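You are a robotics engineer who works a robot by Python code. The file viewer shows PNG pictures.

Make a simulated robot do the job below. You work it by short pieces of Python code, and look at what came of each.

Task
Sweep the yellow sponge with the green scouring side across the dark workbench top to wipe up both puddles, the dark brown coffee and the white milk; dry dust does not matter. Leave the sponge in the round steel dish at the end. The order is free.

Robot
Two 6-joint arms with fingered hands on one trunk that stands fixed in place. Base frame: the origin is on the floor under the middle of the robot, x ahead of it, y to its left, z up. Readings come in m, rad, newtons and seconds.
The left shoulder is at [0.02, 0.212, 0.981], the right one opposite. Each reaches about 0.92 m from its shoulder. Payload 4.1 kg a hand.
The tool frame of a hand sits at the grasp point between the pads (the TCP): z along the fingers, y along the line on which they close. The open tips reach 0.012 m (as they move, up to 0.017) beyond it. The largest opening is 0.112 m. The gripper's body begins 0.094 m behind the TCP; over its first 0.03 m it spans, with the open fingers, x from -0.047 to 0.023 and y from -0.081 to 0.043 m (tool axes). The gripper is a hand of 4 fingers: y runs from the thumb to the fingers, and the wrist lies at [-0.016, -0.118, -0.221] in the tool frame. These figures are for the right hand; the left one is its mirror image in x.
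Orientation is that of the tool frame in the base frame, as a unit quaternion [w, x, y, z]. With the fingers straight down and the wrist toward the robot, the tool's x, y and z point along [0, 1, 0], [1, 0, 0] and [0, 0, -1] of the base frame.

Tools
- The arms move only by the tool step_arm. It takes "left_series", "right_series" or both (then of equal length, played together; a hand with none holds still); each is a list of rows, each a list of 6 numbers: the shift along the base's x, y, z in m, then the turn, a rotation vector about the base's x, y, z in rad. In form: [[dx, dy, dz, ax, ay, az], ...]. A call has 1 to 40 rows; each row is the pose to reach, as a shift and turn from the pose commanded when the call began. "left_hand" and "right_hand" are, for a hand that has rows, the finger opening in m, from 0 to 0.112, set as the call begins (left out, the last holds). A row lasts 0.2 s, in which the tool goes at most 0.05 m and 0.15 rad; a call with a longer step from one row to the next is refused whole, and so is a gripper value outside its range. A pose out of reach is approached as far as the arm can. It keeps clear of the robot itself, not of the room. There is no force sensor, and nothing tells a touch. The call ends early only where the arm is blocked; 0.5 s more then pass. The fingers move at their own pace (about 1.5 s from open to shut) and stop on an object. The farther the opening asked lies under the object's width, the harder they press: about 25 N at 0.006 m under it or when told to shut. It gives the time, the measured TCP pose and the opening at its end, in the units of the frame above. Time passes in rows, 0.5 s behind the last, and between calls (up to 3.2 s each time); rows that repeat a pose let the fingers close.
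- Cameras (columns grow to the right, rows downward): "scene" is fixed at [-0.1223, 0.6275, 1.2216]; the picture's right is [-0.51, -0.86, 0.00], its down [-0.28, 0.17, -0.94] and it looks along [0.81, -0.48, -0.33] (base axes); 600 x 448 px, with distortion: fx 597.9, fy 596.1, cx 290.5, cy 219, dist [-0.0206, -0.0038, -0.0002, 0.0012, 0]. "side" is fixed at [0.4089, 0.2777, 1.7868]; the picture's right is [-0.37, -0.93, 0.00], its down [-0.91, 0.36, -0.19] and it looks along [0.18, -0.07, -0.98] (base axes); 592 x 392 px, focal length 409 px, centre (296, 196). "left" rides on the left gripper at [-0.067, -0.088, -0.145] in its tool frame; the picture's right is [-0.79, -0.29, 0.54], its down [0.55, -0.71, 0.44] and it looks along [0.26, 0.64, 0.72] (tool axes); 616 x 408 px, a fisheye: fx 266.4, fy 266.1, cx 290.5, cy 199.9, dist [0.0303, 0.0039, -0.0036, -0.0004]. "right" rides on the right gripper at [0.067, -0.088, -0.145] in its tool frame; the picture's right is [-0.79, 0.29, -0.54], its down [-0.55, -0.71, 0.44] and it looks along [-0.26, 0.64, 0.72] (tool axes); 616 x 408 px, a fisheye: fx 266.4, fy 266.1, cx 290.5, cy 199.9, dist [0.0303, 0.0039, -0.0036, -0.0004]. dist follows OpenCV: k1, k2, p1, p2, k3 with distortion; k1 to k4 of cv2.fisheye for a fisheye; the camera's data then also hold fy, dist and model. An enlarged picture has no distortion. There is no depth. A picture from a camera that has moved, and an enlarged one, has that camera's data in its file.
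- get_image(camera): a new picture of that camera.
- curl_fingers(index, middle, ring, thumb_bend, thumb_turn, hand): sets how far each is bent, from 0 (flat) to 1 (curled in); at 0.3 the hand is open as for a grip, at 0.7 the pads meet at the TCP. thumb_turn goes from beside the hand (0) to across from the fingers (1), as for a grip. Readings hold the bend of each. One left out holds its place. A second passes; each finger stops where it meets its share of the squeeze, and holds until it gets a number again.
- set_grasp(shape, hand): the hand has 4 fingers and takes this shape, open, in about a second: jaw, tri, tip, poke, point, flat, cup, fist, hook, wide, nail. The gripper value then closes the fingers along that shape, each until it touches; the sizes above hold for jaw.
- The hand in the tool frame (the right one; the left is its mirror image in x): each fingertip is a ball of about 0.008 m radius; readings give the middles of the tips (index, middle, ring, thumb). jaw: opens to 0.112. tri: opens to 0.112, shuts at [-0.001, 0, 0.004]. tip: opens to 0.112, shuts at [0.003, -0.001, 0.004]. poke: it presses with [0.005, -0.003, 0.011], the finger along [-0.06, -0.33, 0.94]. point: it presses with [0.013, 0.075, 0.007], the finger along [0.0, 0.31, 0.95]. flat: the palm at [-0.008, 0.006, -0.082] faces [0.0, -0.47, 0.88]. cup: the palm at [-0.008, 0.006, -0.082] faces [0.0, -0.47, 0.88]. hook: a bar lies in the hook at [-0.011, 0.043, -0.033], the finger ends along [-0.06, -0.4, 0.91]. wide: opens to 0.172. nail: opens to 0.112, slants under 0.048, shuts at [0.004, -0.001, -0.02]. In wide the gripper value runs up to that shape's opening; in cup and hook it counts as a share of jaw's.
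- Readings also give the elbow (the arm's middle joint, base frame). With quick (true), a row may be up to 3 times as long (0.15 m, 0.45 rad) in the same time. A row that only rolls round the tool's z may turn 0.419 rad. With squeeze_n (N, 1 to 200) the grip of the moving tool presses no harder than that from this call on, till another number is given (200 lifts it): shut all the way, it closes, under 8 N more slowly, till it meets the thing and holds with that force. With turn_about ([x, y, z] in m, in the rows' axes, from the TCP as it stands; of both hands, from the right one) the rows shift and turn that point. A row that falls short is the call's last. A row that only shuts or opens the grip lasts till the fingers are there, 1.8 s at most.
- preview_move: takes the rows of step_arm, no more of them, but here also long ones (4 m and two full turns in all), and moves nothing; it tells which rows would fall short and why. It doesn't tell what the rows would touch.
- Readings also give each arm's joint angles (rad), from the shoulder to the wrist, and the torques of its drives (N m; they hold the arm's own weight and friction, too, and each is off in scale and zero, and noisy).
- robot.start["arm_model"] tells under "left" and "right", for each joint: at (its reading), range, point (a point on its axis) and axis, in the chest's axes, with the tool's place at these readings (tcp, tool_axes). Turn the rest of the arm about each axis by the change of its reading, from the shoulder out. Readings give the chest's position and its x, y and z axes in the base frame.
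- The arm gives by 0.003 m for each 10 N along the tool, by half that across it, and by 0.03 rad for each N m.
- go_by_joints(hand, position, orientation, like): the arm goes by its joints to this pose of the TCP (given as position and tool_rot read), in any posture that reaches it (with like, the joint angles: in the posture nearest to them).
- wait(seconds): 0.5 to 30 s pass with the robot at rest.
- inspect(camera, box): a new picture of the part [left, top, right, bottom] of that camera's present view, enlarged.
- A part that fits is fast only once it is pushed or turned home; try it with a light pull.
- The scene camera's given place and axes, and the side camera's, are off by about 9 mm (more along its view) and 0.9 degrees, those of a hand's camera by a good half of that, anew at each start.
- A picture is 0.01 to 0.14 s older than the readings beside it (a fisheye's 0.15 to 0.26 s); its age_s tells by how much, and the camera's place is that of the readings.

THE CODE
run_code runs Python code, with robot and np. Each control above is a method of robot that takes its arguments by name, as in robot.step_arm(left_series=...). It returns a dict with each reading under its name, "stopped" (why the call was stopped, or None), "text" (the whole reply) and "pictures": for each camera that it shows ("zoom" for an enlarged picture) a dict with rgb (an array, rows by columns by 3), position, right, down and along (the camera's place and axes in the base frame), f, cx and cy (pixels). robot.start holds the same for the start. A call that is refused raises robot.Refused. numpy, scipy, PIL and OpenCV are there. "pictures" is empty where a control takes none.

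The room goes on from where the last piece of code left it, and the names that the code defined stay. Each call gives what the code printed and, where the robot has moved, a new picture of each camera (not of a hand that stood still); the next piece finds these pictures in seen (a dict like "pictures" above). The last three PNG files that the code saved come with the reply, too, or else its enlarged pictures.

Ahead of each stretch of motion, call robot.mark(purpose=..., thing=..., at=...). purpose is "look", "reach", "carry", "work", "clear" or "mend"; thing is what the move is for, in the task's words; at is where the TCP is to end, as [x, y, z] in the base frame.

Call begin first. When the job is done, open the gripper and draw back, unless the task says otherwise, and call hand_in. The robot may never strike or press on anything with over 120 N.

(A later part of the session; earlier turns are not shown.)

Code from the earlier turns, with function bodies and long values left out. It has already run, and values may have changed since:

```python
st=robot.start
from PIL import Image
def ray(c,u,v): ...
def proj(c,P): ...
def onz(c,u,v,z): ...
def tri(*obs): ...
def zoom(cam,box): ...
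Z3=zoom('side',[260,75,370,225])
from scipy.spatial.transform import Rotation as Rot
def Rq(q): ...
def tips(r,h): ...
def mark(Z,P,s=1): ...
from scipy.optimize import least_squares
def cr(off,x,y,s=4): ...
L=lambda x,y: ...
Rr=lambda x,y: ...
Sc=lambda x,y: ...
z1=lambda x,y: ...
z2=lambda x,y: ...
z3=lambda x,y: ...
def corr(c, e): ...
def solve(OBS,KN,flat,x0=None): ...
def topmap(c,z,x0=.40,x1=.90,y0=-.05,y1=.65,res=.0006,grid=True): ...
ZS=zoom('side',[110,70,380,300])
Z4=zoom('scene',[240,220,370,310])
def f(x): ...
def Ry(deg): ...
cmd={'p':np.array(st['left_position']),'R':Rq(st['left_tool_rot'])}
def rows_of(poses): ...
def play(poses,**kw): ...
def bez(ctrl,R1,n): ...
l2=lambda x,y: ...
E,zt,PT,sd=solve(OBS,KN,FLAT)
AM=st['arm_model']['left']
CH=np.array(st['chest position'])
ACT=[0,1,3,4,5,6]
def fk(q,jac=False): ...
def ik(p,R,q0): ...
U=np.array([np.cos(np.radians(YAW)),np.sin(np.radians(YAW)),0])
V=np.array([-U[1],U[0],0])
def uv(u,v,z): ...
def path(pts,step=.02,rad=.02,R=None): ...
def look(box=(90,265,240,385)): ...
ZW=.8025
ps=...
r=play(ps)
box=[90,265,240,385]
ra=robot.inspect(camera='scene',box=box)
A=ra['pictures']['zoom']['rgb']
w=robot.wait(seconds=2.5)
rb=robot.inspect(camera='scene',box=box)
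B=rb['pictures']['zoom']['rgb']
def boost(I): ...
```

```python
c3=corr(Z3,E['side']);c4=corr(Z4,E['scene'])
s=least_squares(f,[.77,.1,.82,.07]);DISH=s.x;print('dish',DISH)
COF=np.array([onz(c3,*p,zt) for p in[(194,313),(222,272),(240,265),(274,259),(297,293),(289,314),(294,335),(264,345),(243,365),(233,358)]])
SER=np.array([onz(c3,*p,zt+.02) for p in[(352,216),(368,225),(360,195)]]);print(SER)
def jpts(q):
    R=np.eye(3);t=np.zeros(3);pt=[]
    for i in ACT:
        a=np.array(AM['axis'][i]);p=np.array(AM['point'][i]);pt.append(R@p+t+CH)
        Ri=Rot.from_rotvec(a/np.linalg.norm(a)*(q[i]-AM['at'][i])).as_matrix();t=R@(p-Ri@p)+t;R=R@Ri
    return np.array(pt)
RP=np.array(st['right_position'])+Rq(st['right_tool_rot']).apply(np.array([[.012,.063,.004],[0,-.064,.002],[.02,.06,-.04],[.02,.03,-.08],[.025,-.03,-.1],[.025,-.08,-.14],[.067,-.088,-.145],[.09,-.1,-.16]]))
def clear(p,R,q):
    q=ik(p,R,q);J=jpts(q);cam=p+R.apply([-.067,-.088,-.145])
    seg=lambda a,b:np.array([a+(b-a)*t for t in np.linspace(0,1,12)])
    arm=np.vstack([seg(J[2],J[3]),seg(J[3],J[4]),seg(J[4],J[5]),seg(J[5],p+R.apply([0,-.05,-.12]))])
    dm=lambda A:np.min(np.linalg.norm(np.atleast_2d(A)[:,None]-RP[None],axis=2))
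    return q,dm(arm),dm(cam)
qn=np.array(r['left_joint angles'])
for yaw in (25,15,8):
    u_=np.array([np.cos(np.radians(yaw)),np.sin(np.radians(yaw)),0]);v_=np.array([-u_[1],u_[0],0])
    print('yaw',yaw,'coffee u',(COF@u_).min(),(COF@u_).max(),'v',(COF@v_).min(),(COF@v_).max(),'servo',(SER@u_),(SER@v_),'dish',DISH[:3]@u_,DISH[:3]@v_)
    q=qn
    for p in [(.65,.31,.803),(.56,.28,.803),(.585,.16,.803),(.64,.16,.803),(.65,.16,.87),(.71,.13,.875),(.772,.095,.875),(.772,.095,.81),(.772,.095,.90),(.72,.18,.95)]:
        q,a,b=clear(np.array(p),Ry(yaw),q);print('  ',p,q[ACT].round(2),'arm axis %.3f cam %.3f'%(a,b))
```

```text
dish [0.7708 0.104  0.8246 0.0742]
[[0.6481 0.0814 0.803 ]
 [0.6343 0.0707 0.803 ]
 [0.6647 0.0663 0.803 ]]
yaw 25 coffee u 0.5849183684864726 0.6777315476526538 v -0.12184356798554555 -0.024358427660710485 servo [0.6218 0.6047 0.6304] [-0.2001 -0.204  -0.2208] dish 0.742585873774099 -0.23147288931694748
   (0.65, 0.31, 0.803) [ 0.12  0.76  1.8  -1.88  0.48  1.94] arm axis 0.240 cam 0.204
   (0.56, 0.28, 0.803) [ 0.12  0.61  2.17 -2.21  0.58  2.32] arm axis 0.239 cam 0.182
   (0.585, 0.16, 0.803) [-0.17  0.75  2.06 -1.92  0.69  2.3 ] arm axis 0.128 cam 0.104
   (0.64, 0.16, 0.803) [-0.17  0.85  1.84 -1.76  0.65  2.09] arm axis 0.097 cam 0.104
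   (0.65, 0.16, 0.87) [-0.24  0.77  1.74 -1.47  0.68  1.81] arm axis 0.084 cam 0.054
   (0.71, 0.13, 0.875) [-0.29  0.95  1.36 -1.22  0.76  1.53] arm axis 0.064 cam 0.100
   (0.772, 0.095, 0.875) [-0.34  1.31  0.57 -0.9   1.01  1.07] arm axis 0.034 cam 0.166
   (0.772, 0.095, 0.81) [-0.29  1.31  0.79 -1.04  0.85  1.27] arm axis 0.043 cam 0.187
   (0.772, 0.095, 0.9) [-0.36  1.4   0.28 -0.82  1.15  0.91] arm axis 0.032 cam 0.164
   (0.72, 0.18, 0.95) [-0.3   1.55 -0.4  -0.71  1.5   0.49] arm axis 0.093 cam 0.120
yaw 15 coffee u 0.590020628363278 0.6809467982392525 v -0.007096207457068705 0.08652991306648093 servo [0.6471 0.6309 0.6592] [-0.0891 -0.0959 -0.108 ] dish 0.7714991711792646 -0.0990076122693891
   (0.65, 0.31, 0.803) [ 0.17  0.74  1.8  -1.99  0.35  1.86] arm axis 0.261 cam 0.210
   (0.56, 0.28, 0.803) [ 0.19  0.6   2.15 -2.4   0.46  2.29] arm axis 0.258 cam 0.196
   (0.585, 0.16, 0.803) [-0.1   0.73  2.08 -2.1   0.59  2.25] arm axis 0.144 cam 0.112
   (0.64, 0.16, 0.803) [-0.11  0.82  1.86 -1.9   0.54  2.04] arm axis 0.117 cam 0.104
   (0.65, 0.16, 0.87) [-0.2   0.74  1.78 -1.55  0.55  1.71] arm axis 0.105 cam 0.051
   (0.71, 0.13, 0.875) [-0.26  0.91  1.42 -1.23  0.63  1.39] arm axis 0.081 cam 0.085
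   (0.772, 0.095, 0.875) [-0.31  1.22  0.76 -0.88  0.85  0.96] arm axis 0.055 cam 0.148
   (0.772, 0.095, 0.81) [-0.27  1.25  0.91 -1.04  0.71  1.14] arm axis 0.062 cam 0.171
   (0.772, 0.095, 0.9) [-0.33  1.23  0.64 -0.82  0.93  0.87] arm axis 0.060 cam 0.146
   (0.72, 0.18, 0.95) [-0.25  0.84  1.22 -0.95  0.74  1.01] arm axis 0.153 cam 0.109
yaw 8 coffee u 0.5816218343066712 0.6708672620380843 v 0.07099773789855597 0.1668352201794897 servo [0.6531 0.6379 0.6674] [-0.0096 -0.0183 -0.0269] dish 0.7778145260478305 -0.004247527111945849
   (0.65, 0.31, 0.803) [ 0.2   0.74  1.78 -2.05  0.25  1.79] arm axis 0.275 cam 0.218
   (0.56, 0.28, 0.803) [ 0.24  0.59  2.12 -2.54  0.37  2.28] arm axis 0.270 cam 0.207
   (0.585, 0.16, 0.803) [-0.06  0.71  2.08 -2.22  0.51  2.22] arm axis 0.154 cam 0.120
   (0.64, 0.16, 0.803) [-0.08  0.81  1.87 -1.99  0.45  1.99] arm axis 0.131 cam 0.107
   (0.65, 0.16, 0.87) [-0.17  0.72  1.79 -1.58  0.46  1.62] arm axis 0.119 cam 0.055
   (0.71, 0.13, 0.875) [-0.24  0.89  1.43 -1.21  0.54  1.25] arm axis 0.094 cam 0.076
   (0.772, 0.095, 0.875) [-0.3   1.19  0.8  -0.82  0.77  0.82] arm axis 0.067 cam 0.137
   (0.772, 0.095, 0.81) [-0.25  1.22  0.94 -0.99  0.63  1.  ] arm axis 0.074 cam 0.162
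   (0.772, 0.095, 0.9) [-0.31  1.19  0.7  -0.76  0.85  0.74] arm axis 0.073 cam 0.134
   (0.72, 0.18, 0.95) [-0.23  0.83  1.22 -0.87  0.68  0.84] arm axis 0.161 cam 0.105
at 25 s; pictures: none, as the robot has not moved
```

```python
YAW=15;U=np.array([np.cos(np.radians(YAW)),np.sin(np.radians(YAW)),0]);V=np.array([-U[1],U[0],0])
OFF=.002*U+.009*V
ZW=.8025
p1=bez([uv(.72,.15,.808),uv(.661,.145,ZW+.001)],Ry(YAW),7)
n=len(p1);rs=[[float(x) for x in np.array([-.04,-.17,.01,0,0,0])*(.5*t+.5*t*t*(3-2*t))] for t in np.arange(1,n+1)/n]
pv=robot.preview_move(left_series=rows_of(p1),right_series=rs);print(pv['text'])
assert 'every row is in reach' in pv['text']
robot.mark(purpose='carry',thing='yellow sponge',at=list(map(float,p1[-1][0])))
r=play(p1,right_series=rs);print(r['right_position'])
assert r['stopped'] is None
ps=path([uv(.661,.13,ZW),uv(.661,-.003,ZW),uv(.611,-.008,ZW),uv(.611,.15,ZW)],step=.018,rad=.015)
pv=robot.preview_move(left_series=rows_of(ps));print(len(ps),pv['text'])
assert 'every row is in reach' in pv['text']
robot.mark(purpose='work',thing='dark brown coffee',at=list(map(float,ps[-1][0])))
r=play(ps);print(r['left_joint angles'],r['left_bend'])
look((190,260,360,385))
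```

```text
every row is in reach
left fingertips at the last pose, as now bent (base frame): [[0.633, 0.302, 0.799], [0.626, 0.321, 0.799], [0.618, 0.339, 0.803], [0.574, 0.295, 0.8]]
right fingertips at the last pose, as now bent (base frame): [[0.521, -0.133, 1.056], [0.531, -0.154, 1.056], [0.541, -0.175, 1.06], [0.41, -0.196, 1.058]]
stopped None t 26.8 pos [0.6019, 0.3018, 0.8058] err [ 0.0006 -0.0001  0.0023] rot err [ 0.002  -0.004  -0.0036]
 grip 0.0374 [[-0.0084, 0.0308, 0.0048], [0.0111, 0.0275, 0.0053], [0.0308, 0.0251, 0.0007], [-0.001, -0.0275, 0.0042]] tau [-4.87, -15.27, 0.03, -3.59, -0.12, 0.1, -0.09]
[0.468, -0.1697, 1.0609]
21 every row is in reach
left fingertips at the last pose, as now bent (base frame): [[0.581, 0.293, 0.799], [0.575, 0.312, 0.799], [0.568, 0.331, 0.802], [0.53, 0.288, 0.799]]
stopped None t 31.7 pos [0.5502, 0.2942, 0.8026] err [-0.0016  0.0004  0.0001] rot err [ 0.      0.     -0.0064]
 grip 0.0357 [[-0.0084, 0.0282, 0.0039], [0.0112, 0.027, 0.0044], [0.0308, 0.0251, 0.0007], [-0.0023, -0.0241, 0.0037]] tau [-3.1, -13.91, 0.1, -3.35, -0.09, 0.75, -0.21]
[0.234, 0.572, 0.0, 2.162, -2.456, 0.443, 2.302] [0.55, 0.56, 0.58, 0.59, 1.0]
at 32 s; pictures: scene, right, left, side, za.png, l.png
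```

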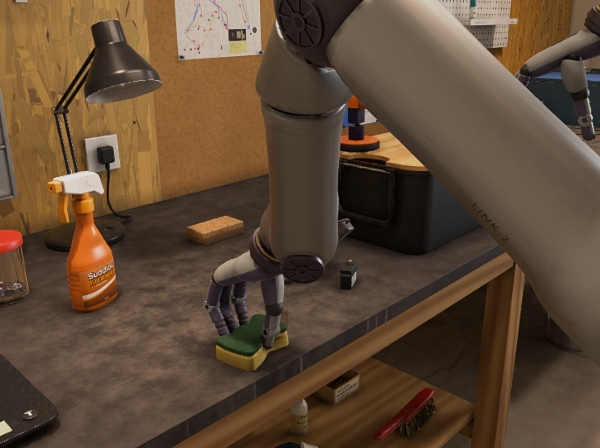

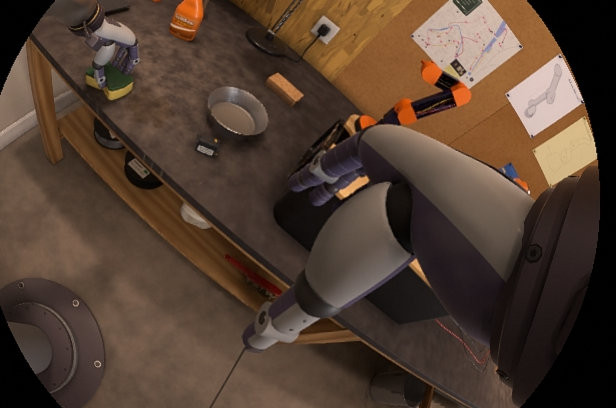

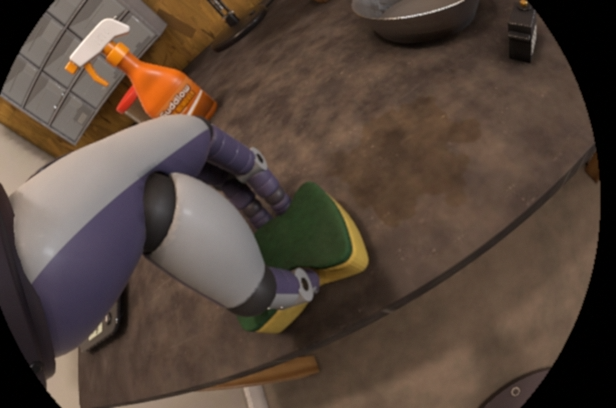

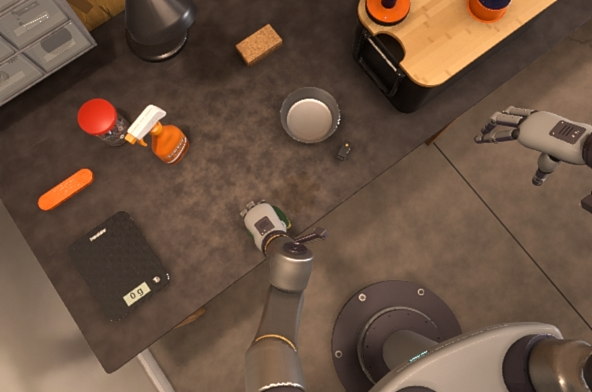

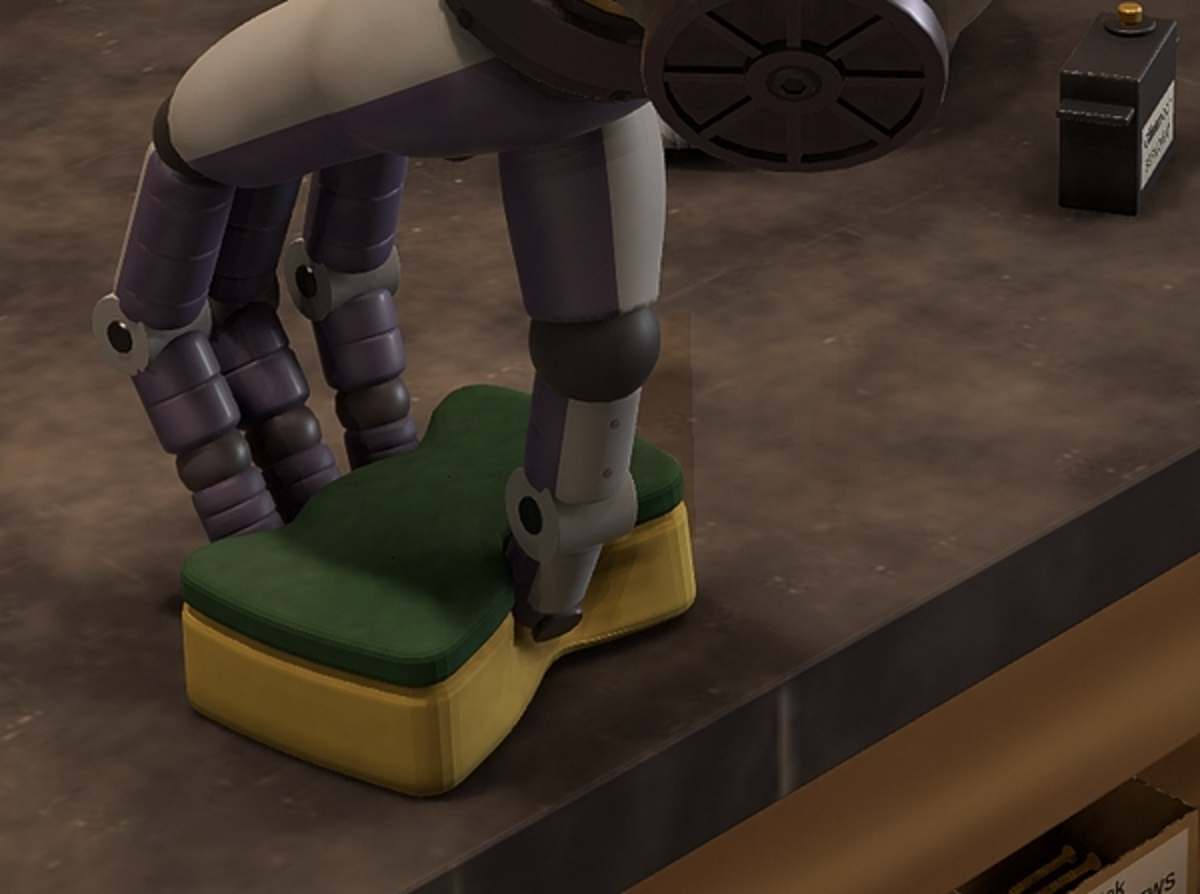

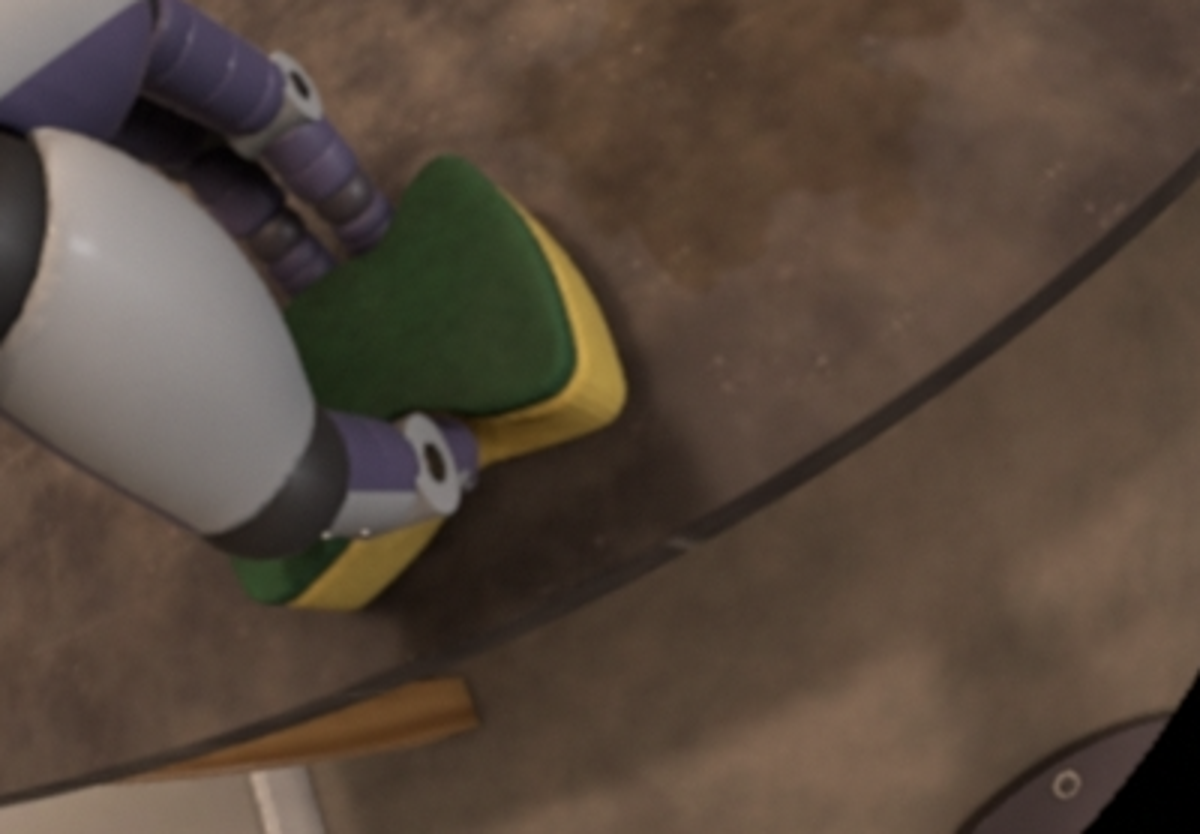

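```python
Zs=zoom('side',[170,150,340,240])
m1=topmap(corr(Zs,E['side']),zt,.52,.76,.1,.52,.00035,False);m0=topmap(corr(ZS,E['side']),zt,.52,.76,.1,.52,.00035,False)
Image.fromarray(np.vstack([np.array(m0),np.clip(np.array(m1)*1.5,0,255).astype(np.uint8)])).save('m.png')
Zc=zoom('side',[268,165,328,225]);Image.fromarray(np.clip(Zc['rgb']*1.6,0,255).astype(np.uint8)).resize((1184,784),Image.BICUBIC).save('zc.png')
Lc=robot.get_image(camera='left')['pictures']['left']
Image.fromarray(np.clip(Lc['rgb'][60:260,320:540]*1.5,0,255).astype(np.uint8)).resize((1100,1000),Image.BICUBIC).save('l.png')
Zg=corr(zoom('scene',[190,260,360,385]),E['scene'])
Pt=np.array(r['left_position']);Rt=Rq(r['left_tool_rot'])
for n,p,z in (('bl',(187,705),zt+.001),('bn',(432,797),zt+.001),('br',(697,600),zt+.001),('tl',(181,562),zt+.0295),('tn',(437,662),zt+.0295),('tr',(684,462),zt+.0295),('tb',(468,383),zt+.0295)):
    print(n,Rt.inv().apply(onz(Zg,p[0]/2,p[1]/2,z)-Pt))
cl=corr(Lc,E['left'])
for n,p,z in (('tb',(445,152),zt+.0295),('tr',(578,385),zt+.0295),('tn',(262,608),zt+.0295),('br',(628,402),zt+.001),('bn',(348,612),zt+.001)):
    print('left',n,Rt.inv().apply(onz(cl,*cr((160,130),*p,3),z)-Pt))
```

```text
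bl [0.055  0.0162 0.0186]
bn [ 0.0431 -0.0422  0.0186]
br [-0.0412 -0.0272  0.0186]
tl [ 0.0516  0.0199 -0.0099]
tn [ 0.0416 -0.0434 -0.0099]
tr [-0.0433 -0.022  -0.0099]
tb [-0.0361  0.0351 -0.0099]
left tb [-0.0343  0.0319 -0.0099]
left tr [-0.0378 -0.0322 -0.0099]
left tn [ 0.0404 -0.0429 -0.0099]
left br [-0.04   -0.0289  0.0186]
left bn [ 0.039  -0.0426  0.0186]
at 32 s; pictures: m.png, zc.png, l.png
```

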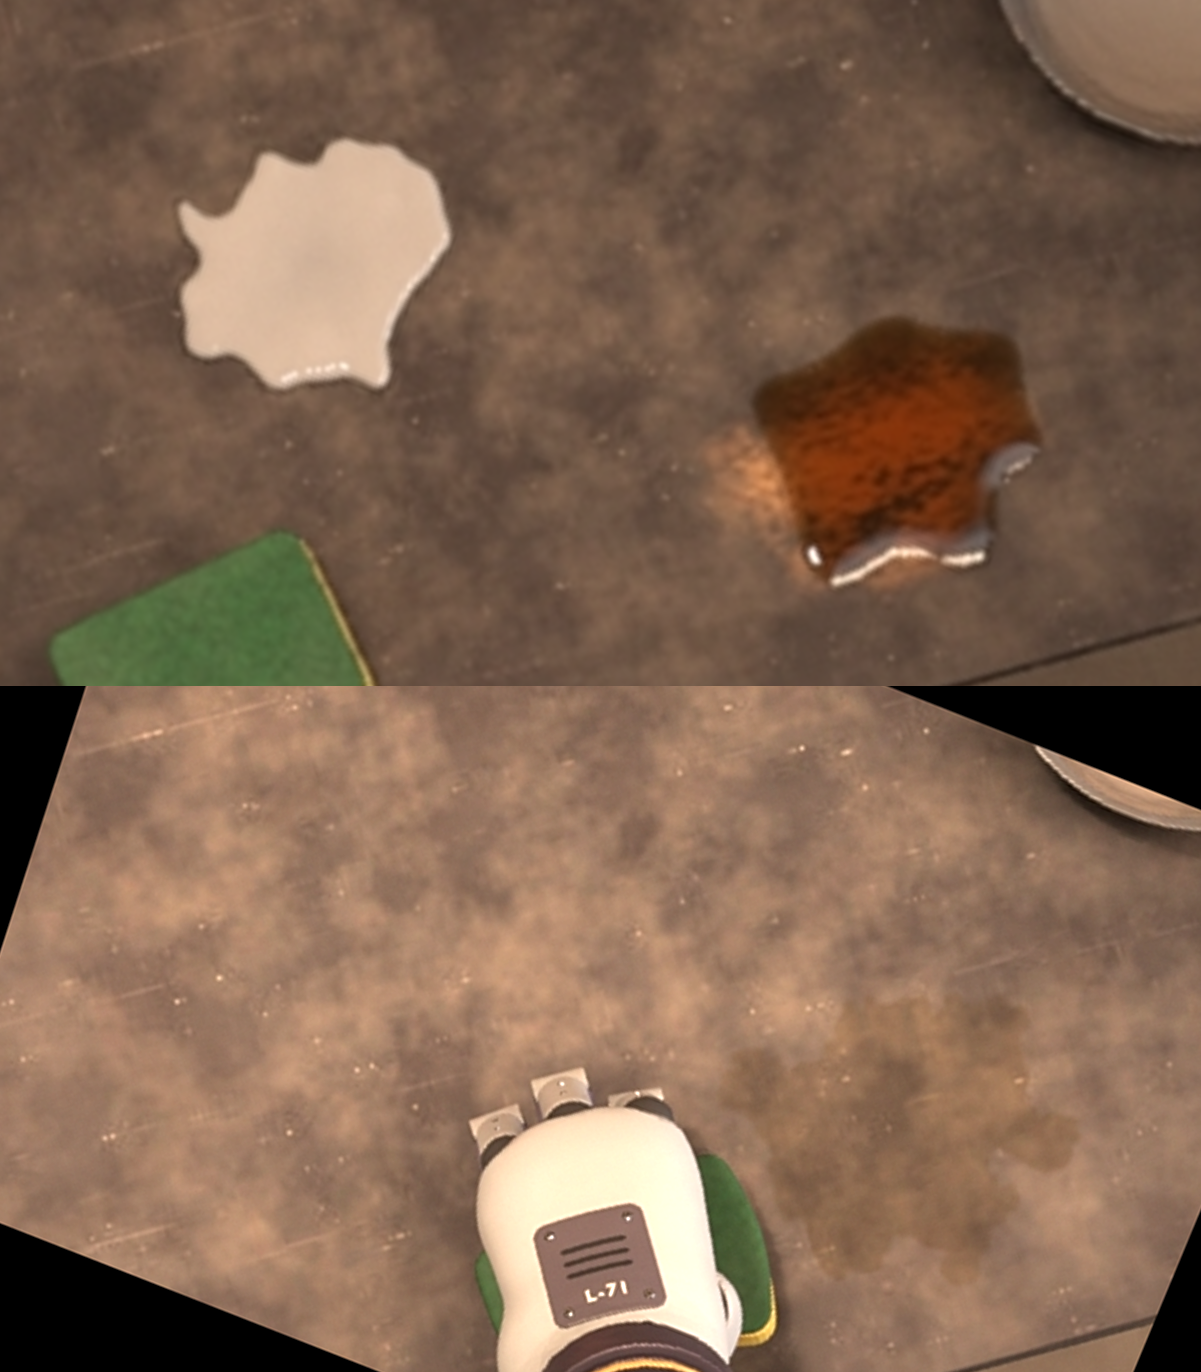

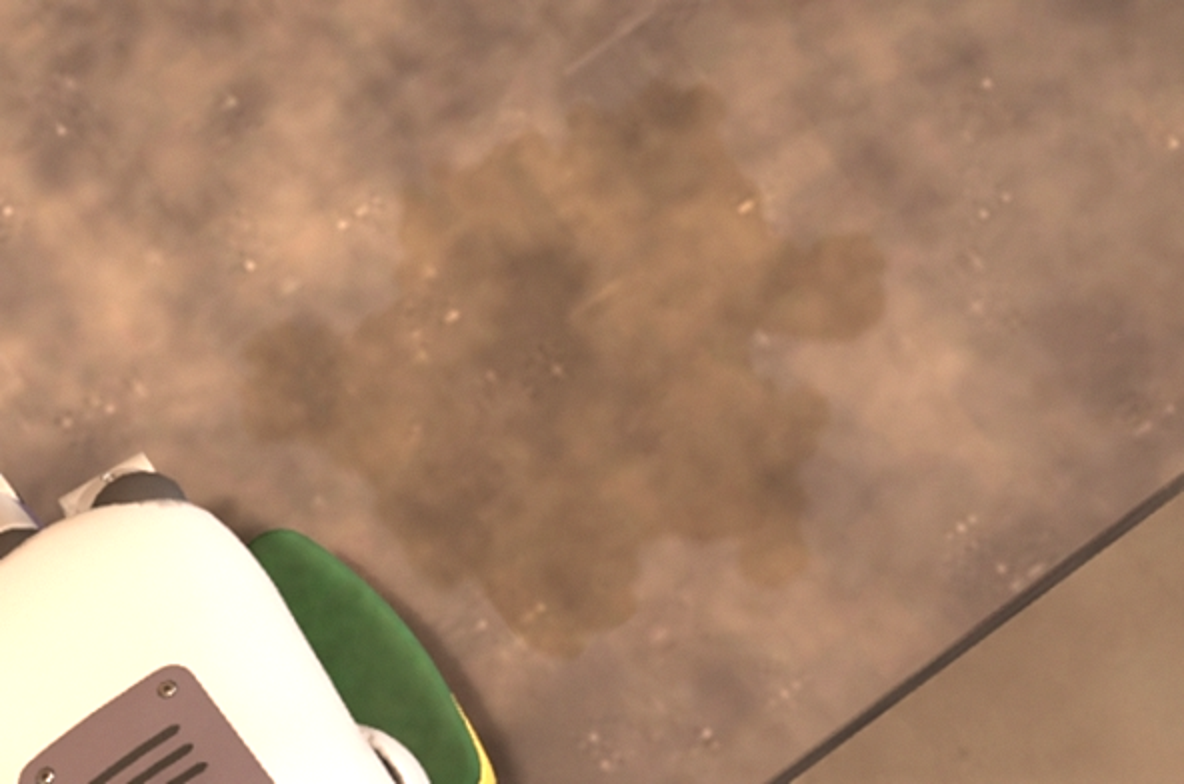

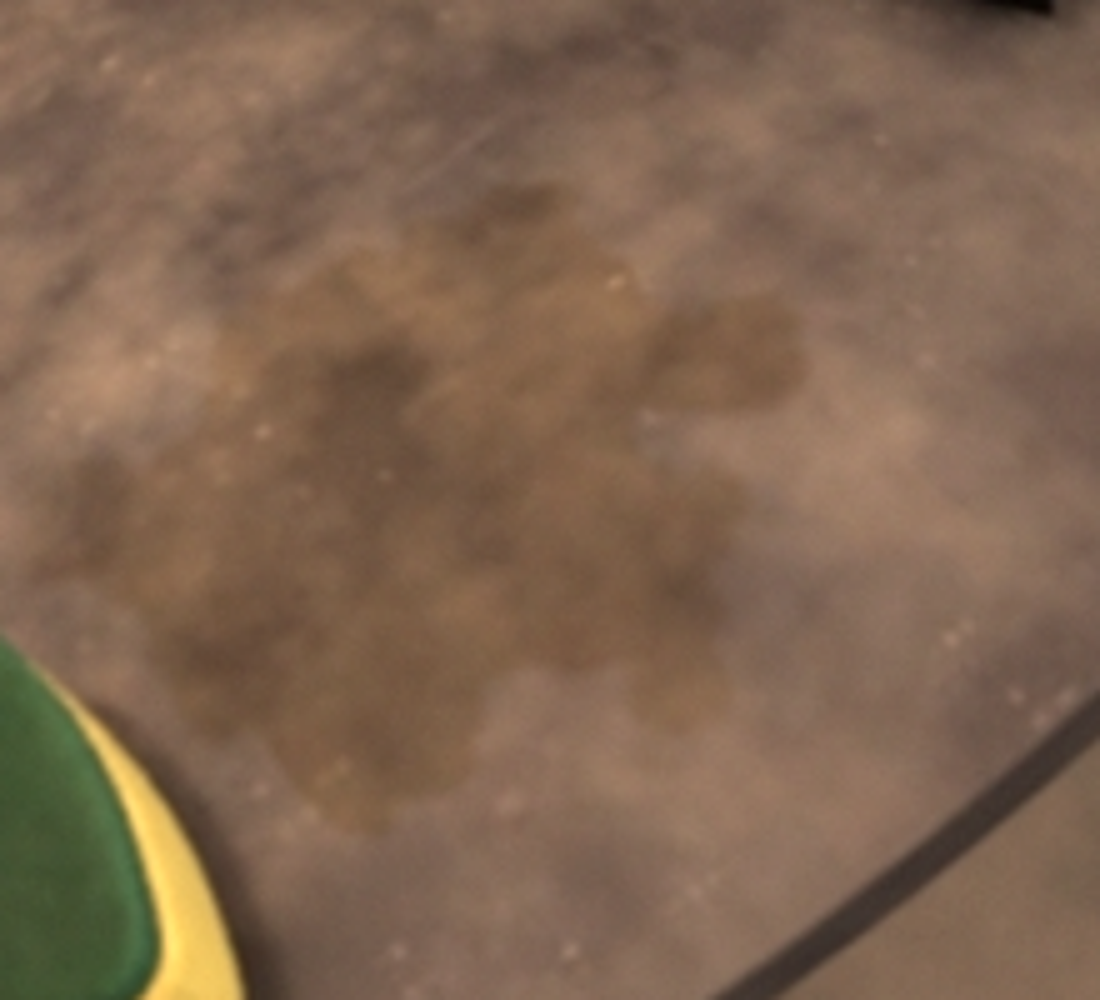

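```python
YD=6;RD=Ry(YD)
TD=np.r_[DISH[:2],0]+RD.apply([-.006,.001,0]);TD[2]=.866
p0=cmd['p']
ps=bez([p0+[.01,-.01,.075],[.68,.19,.90],TD+[0,0,.03],TD],RD,13)
print(np.array([p for p,_ in ps]))
pv=robot.preview_move(left_series=rows_of(ps));print(pv['text'])
assert 'every row is in reach' in pv['text']
robot.mark(purpose='carry',thing='yellow sponge to the round steel dish',at=[float(TD[0]),float(TD[1]),.806])
r=play(ps);print(r['left_joint angles'])
look((225,170,365,300))
```

```text
[[0.555  0.2909 0.8159]
 [0.5631 0.284  0.8315]
 [0.5776 0.2718 0.8475]
 [0.5988 0.2539 0.862 ]
 [0.6256 0.231  0.8738]
 [0.6558 0.2049 0.8823]
 [0.6866 0.1777 0.8871]
 [0.7149 0.1522 0.8885]
 [0.7384 0.1306 0.8867]
 [0.7556 0.1144 0.8827]
 [0.7662 0.1042 0.8772]
 [0.7713 0.0994 0.8713]
 [0.7725 0.0982 0.866 ]]
every row is in reach
left fingertips at the last pose, as now bent (base frame): [[0.801, 0.093, 0.862], [0.798, 0.113, 0.862], [0.794, 0.132, 0.865], [0.749, 0.094, 0.863]]
stopped None t 34.9 pos [0.773, 0.0988, 0.8663] err [0.0005 0.0006 0.0003] rot err [ 0.0045 -0.004  -0.0043]
 grip 0.0361 [[-0.0094, 0.0287, 0.004], [0.0105, 0.0281, 0.004], [0.0308, 0.0251, 0.0007], [-0.0012, -0.0259, 0.0035]] tau [-7.71, -21.87, -0.21, -7.2, -1.02, -0.7, 0.0]
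[-0.283, 1.176, 0.0, 0.84, -0.829, 0.723, 0.792]
at 35 s; pictures: scene, left, side, za.png, l.png
```

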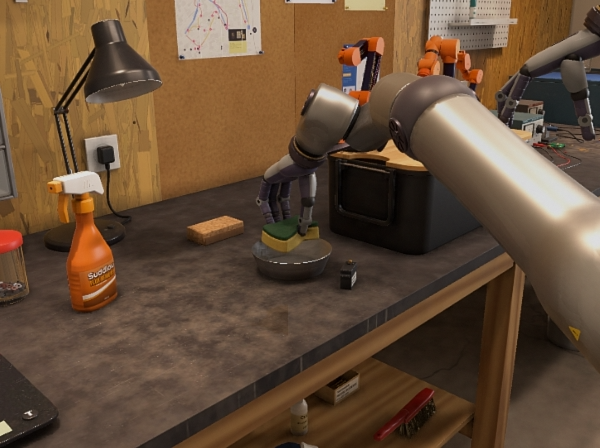

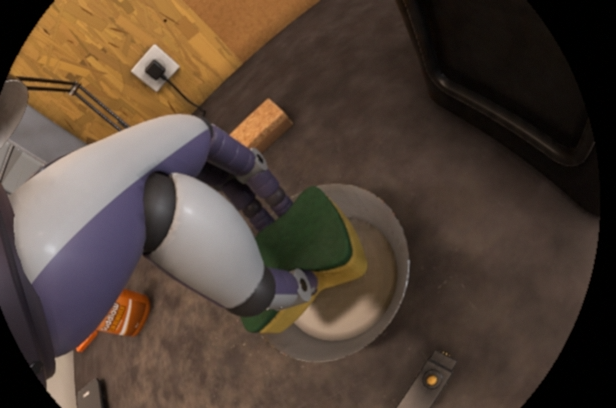

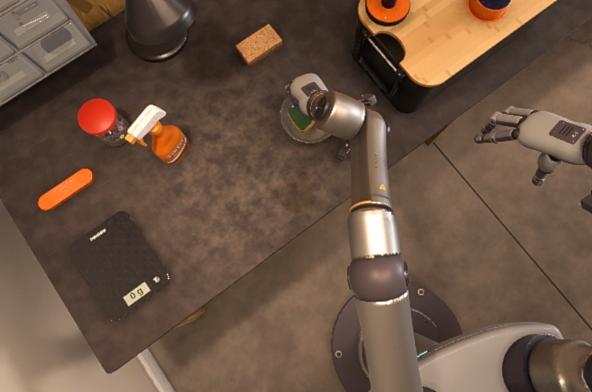

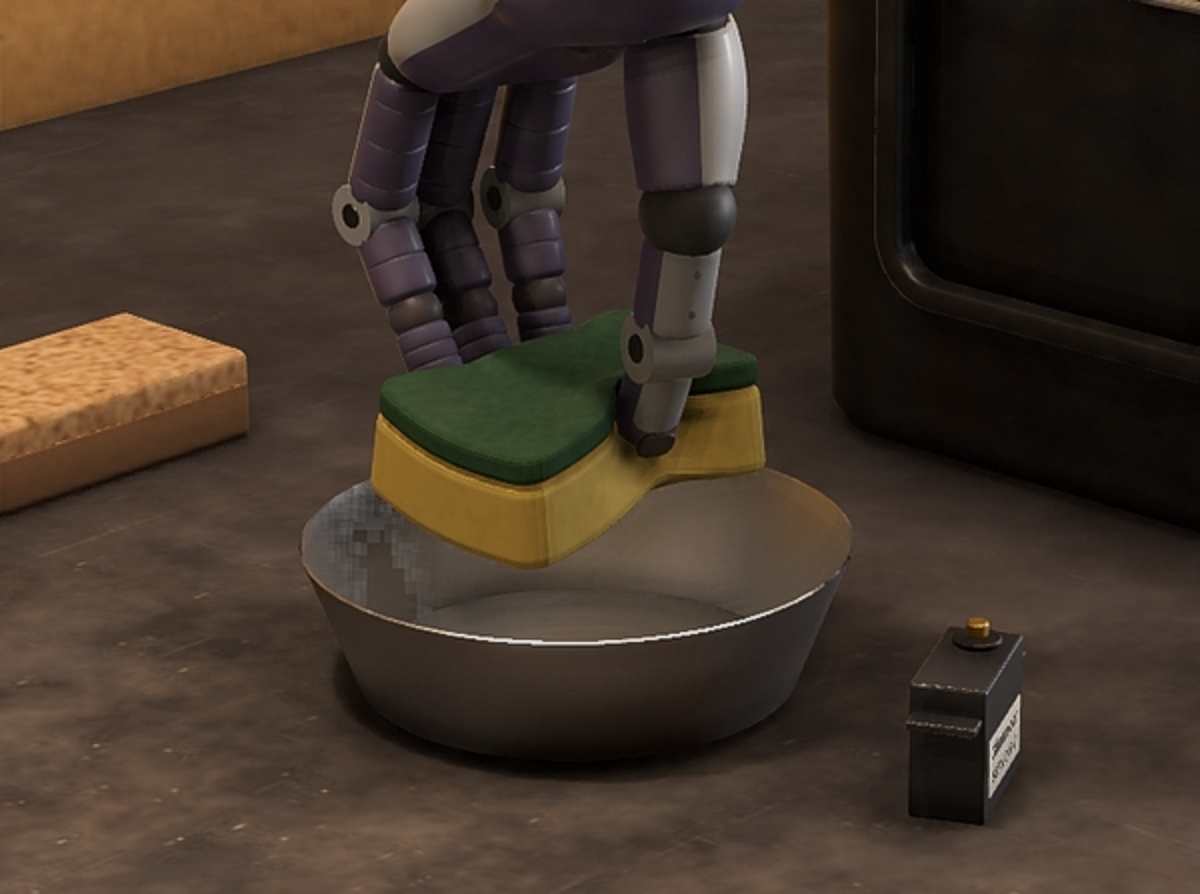

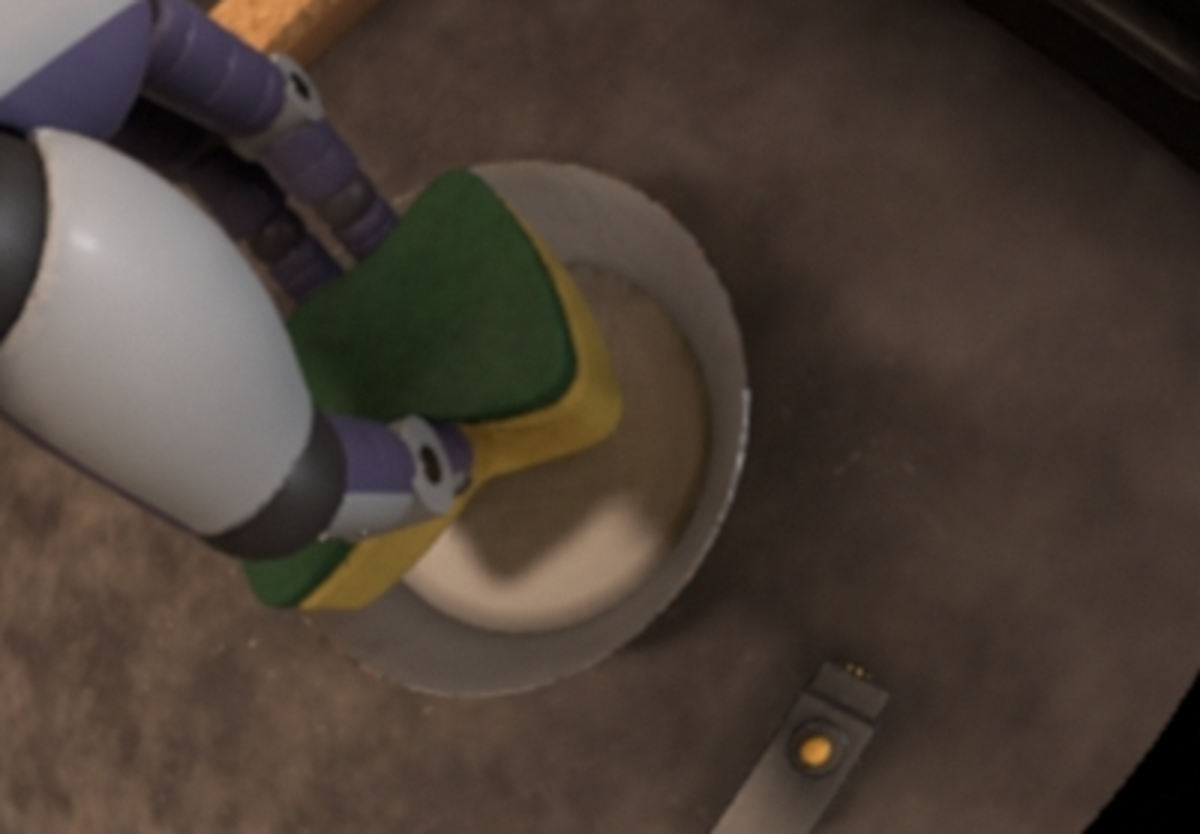

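```python
cl=corr(seen['left'],E['left'])
rim=[(530,160),(640,194),(720,285),(749,400),(722,522),(640,631),(480,695),(380,676)]
P=np.array([onz(cl,*cr((160,130),*p,3),DISH[2]) for p in rim])
s=least_squares(lambda x:np.linalg.norm(P[:,:2]-x[:2],axis=1)-x[2],[.77,.1,.07]);print(s.x,s.fun)
fl=[(590,263),(680,330),(708,430),(680,535),(610,610),(520,633),(430,605)]
P=np.array([onz(cl,*cr((160,130),*p,3),zt+.002) for p in fl])
s=least_squares(lambda x:np.linalg.norm(P[:,:2]-x[:2],axis=1)-x[2],[.77,.1,.07]);print(s.x,s.fun)
Zs=zoom('side',[170,140,340,280])
m1=topmap(corr(Zs,E['side']),zt,.47,.78,.1,.55,.0004,False)
Image.fromarray(np.clip(np.array(m1)*1.5,0,255).astype(np.uint8)).save('m.png')
Zc=zoom('scene',[215,285,345,365]);Image.fromarray(np.clip(Zc['rgb']*1.6,0,255).astype(np.uint8)).resize((1200,894),Image.BICUBIC).save('zc.png')
```

```text
[0.7727 0.1012 0.0728] [ 0.0005 -0.0005 -0.0006  0.0004  0.0003  0.0001 -0.0002 -0.0001]
[0.7743 0.1033 0.0583] [ 0.0005 -0.0004 -0.0005 -0.0001  0.0009  0.     -0.0005]
at 35 s; pictures: m.png, zc.png
```

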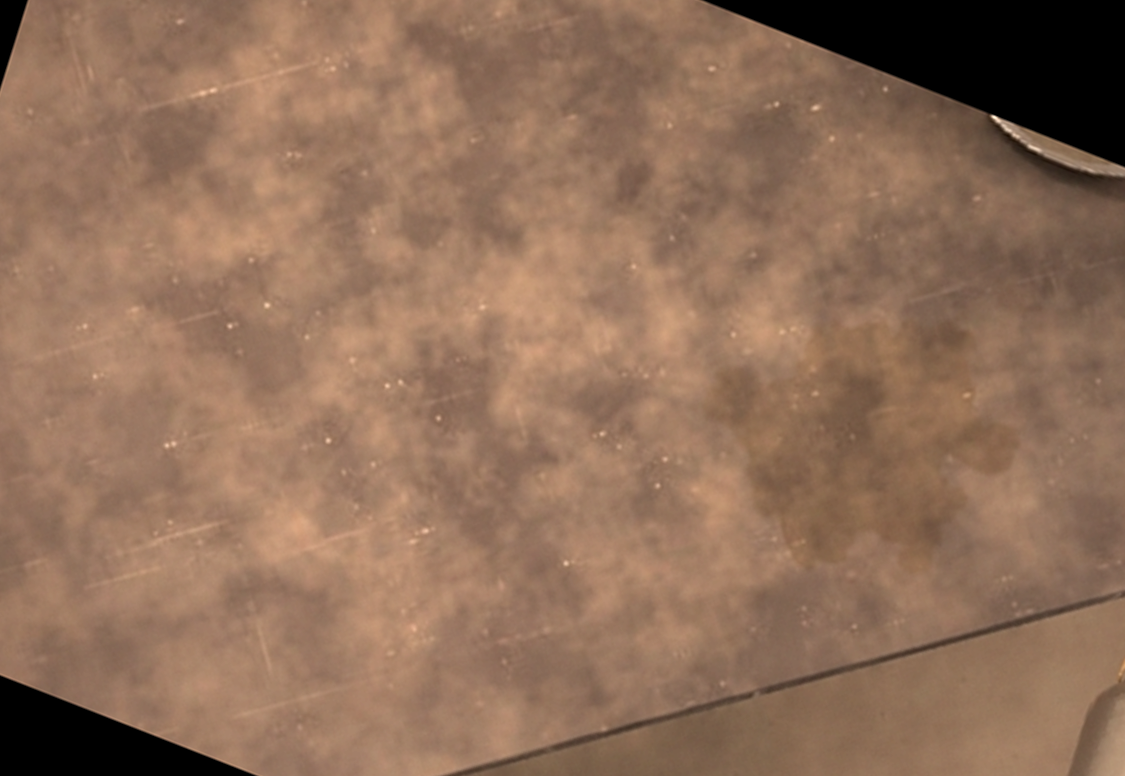

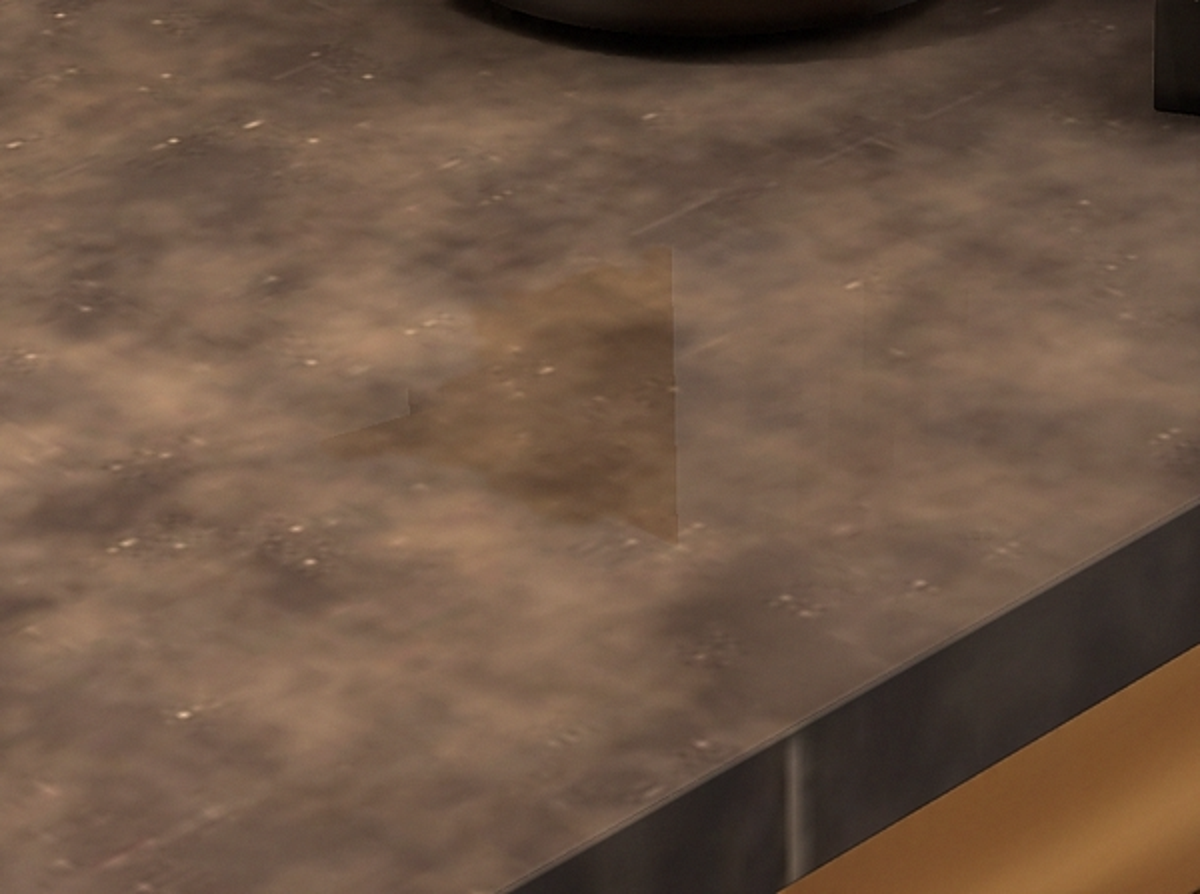

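```python
def tint():
    Z=corr(zoom('side',[268,165,328,225]),E['side']);I=Z['rgb'].astype(float);o=[]
    for p in [(.62,.2),(.585,.21),(.63,.18),(.60,.23),(.62,.29),(.66,.26)]:
        u,v=proj(Z,[*p,zt])[0].astype(int);m=I[max(v-10,0):v+10,max(u-10,0):u+10].mean((0,1));o.append(m[2]/m[0])
    return np.round(o,3)
print(tint());w=robot.wait(seconds=5);print(w['time'],tint())
```

```text
[0.579 0.569 0.573 0.581 0.629 0.625]
39.9 [0.594 0.586 0.592 0.596 0.629 0.625]
at 40 s; pictures: scene, side, 060_zoom.png, 062_zoom.png
```

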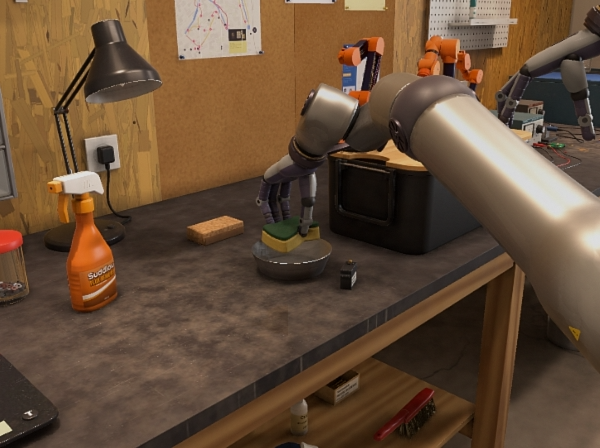

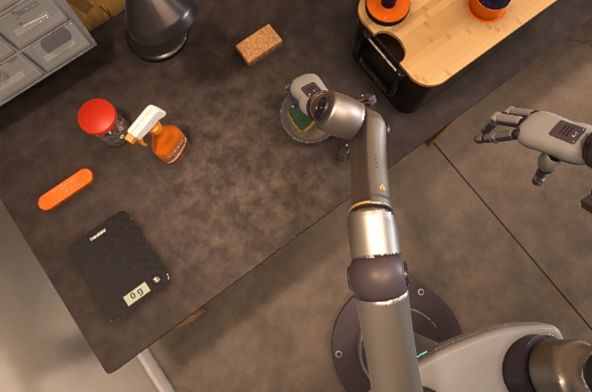

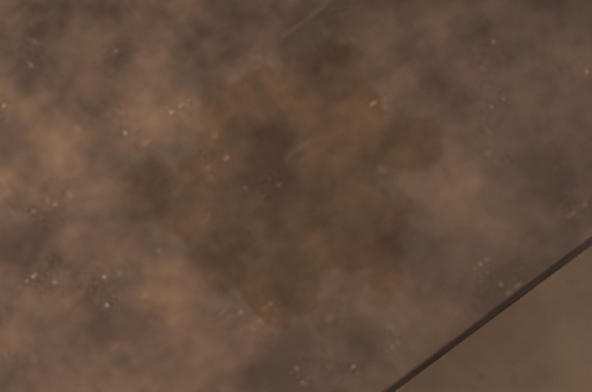

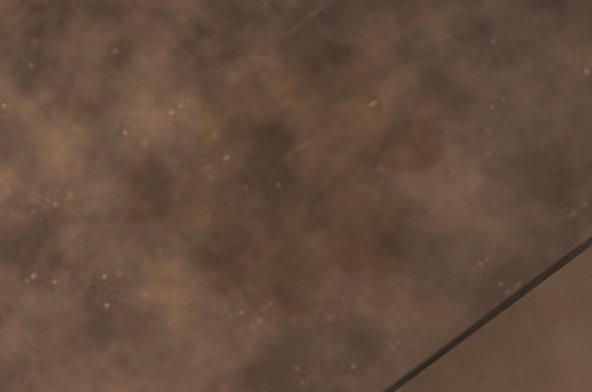

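```python
TP=np.array([.7722,.0972,.806])
robot.mark(purpose='carry',thing='yellow sponge to the round steel dish',at=list(map(float,TP)))
r=play(bez([TP],RD,6))
assert r['stopped'] is None
robot.mark(purpose='clear',thing='yellow sponge',at=[.68,.18,.95])
r=play([(TP,RD)],left_hand=.069)
look((235,200,355,300))
```

```text
stopped None t 41.6 pos [0.7721, 0.0982, 0.809] err [-0.0001  0.001   0.003 ] rot err [ 0.0016 -0.0042  0.0013]
 grip 0.0366 [[-0.0092, 0.0299, 0.0052], [0.0114, 0.0286, 0.005], [0.0308, 0.0251, 0.0007], [-0.0008, -0.0287, 0.0043]] tau [-6.72, -19.52, -0.21, -5.16, -0.74, -0.33, -0.09]
stopped None t 42.8 pos [0.772, 0.0974, 0.8058] err [-0.0002  0.0002 -0.0002] rot err [ 0.0015 -0.0013  0.0013]
 grip 0.0693 [[-0.01, 0.0427, 0.0048], [0.0103, 0.0433, 0.0039], [0.0315, 0.0423, -0.0003], [-0.0006, -0.0434, 0.0028]] tau [-7.91, -22.04, -0.26, -6.92, -1.0, -0.54, -0.1]
at 43 s; pictures: scene, left, side, za.png, l.png
```

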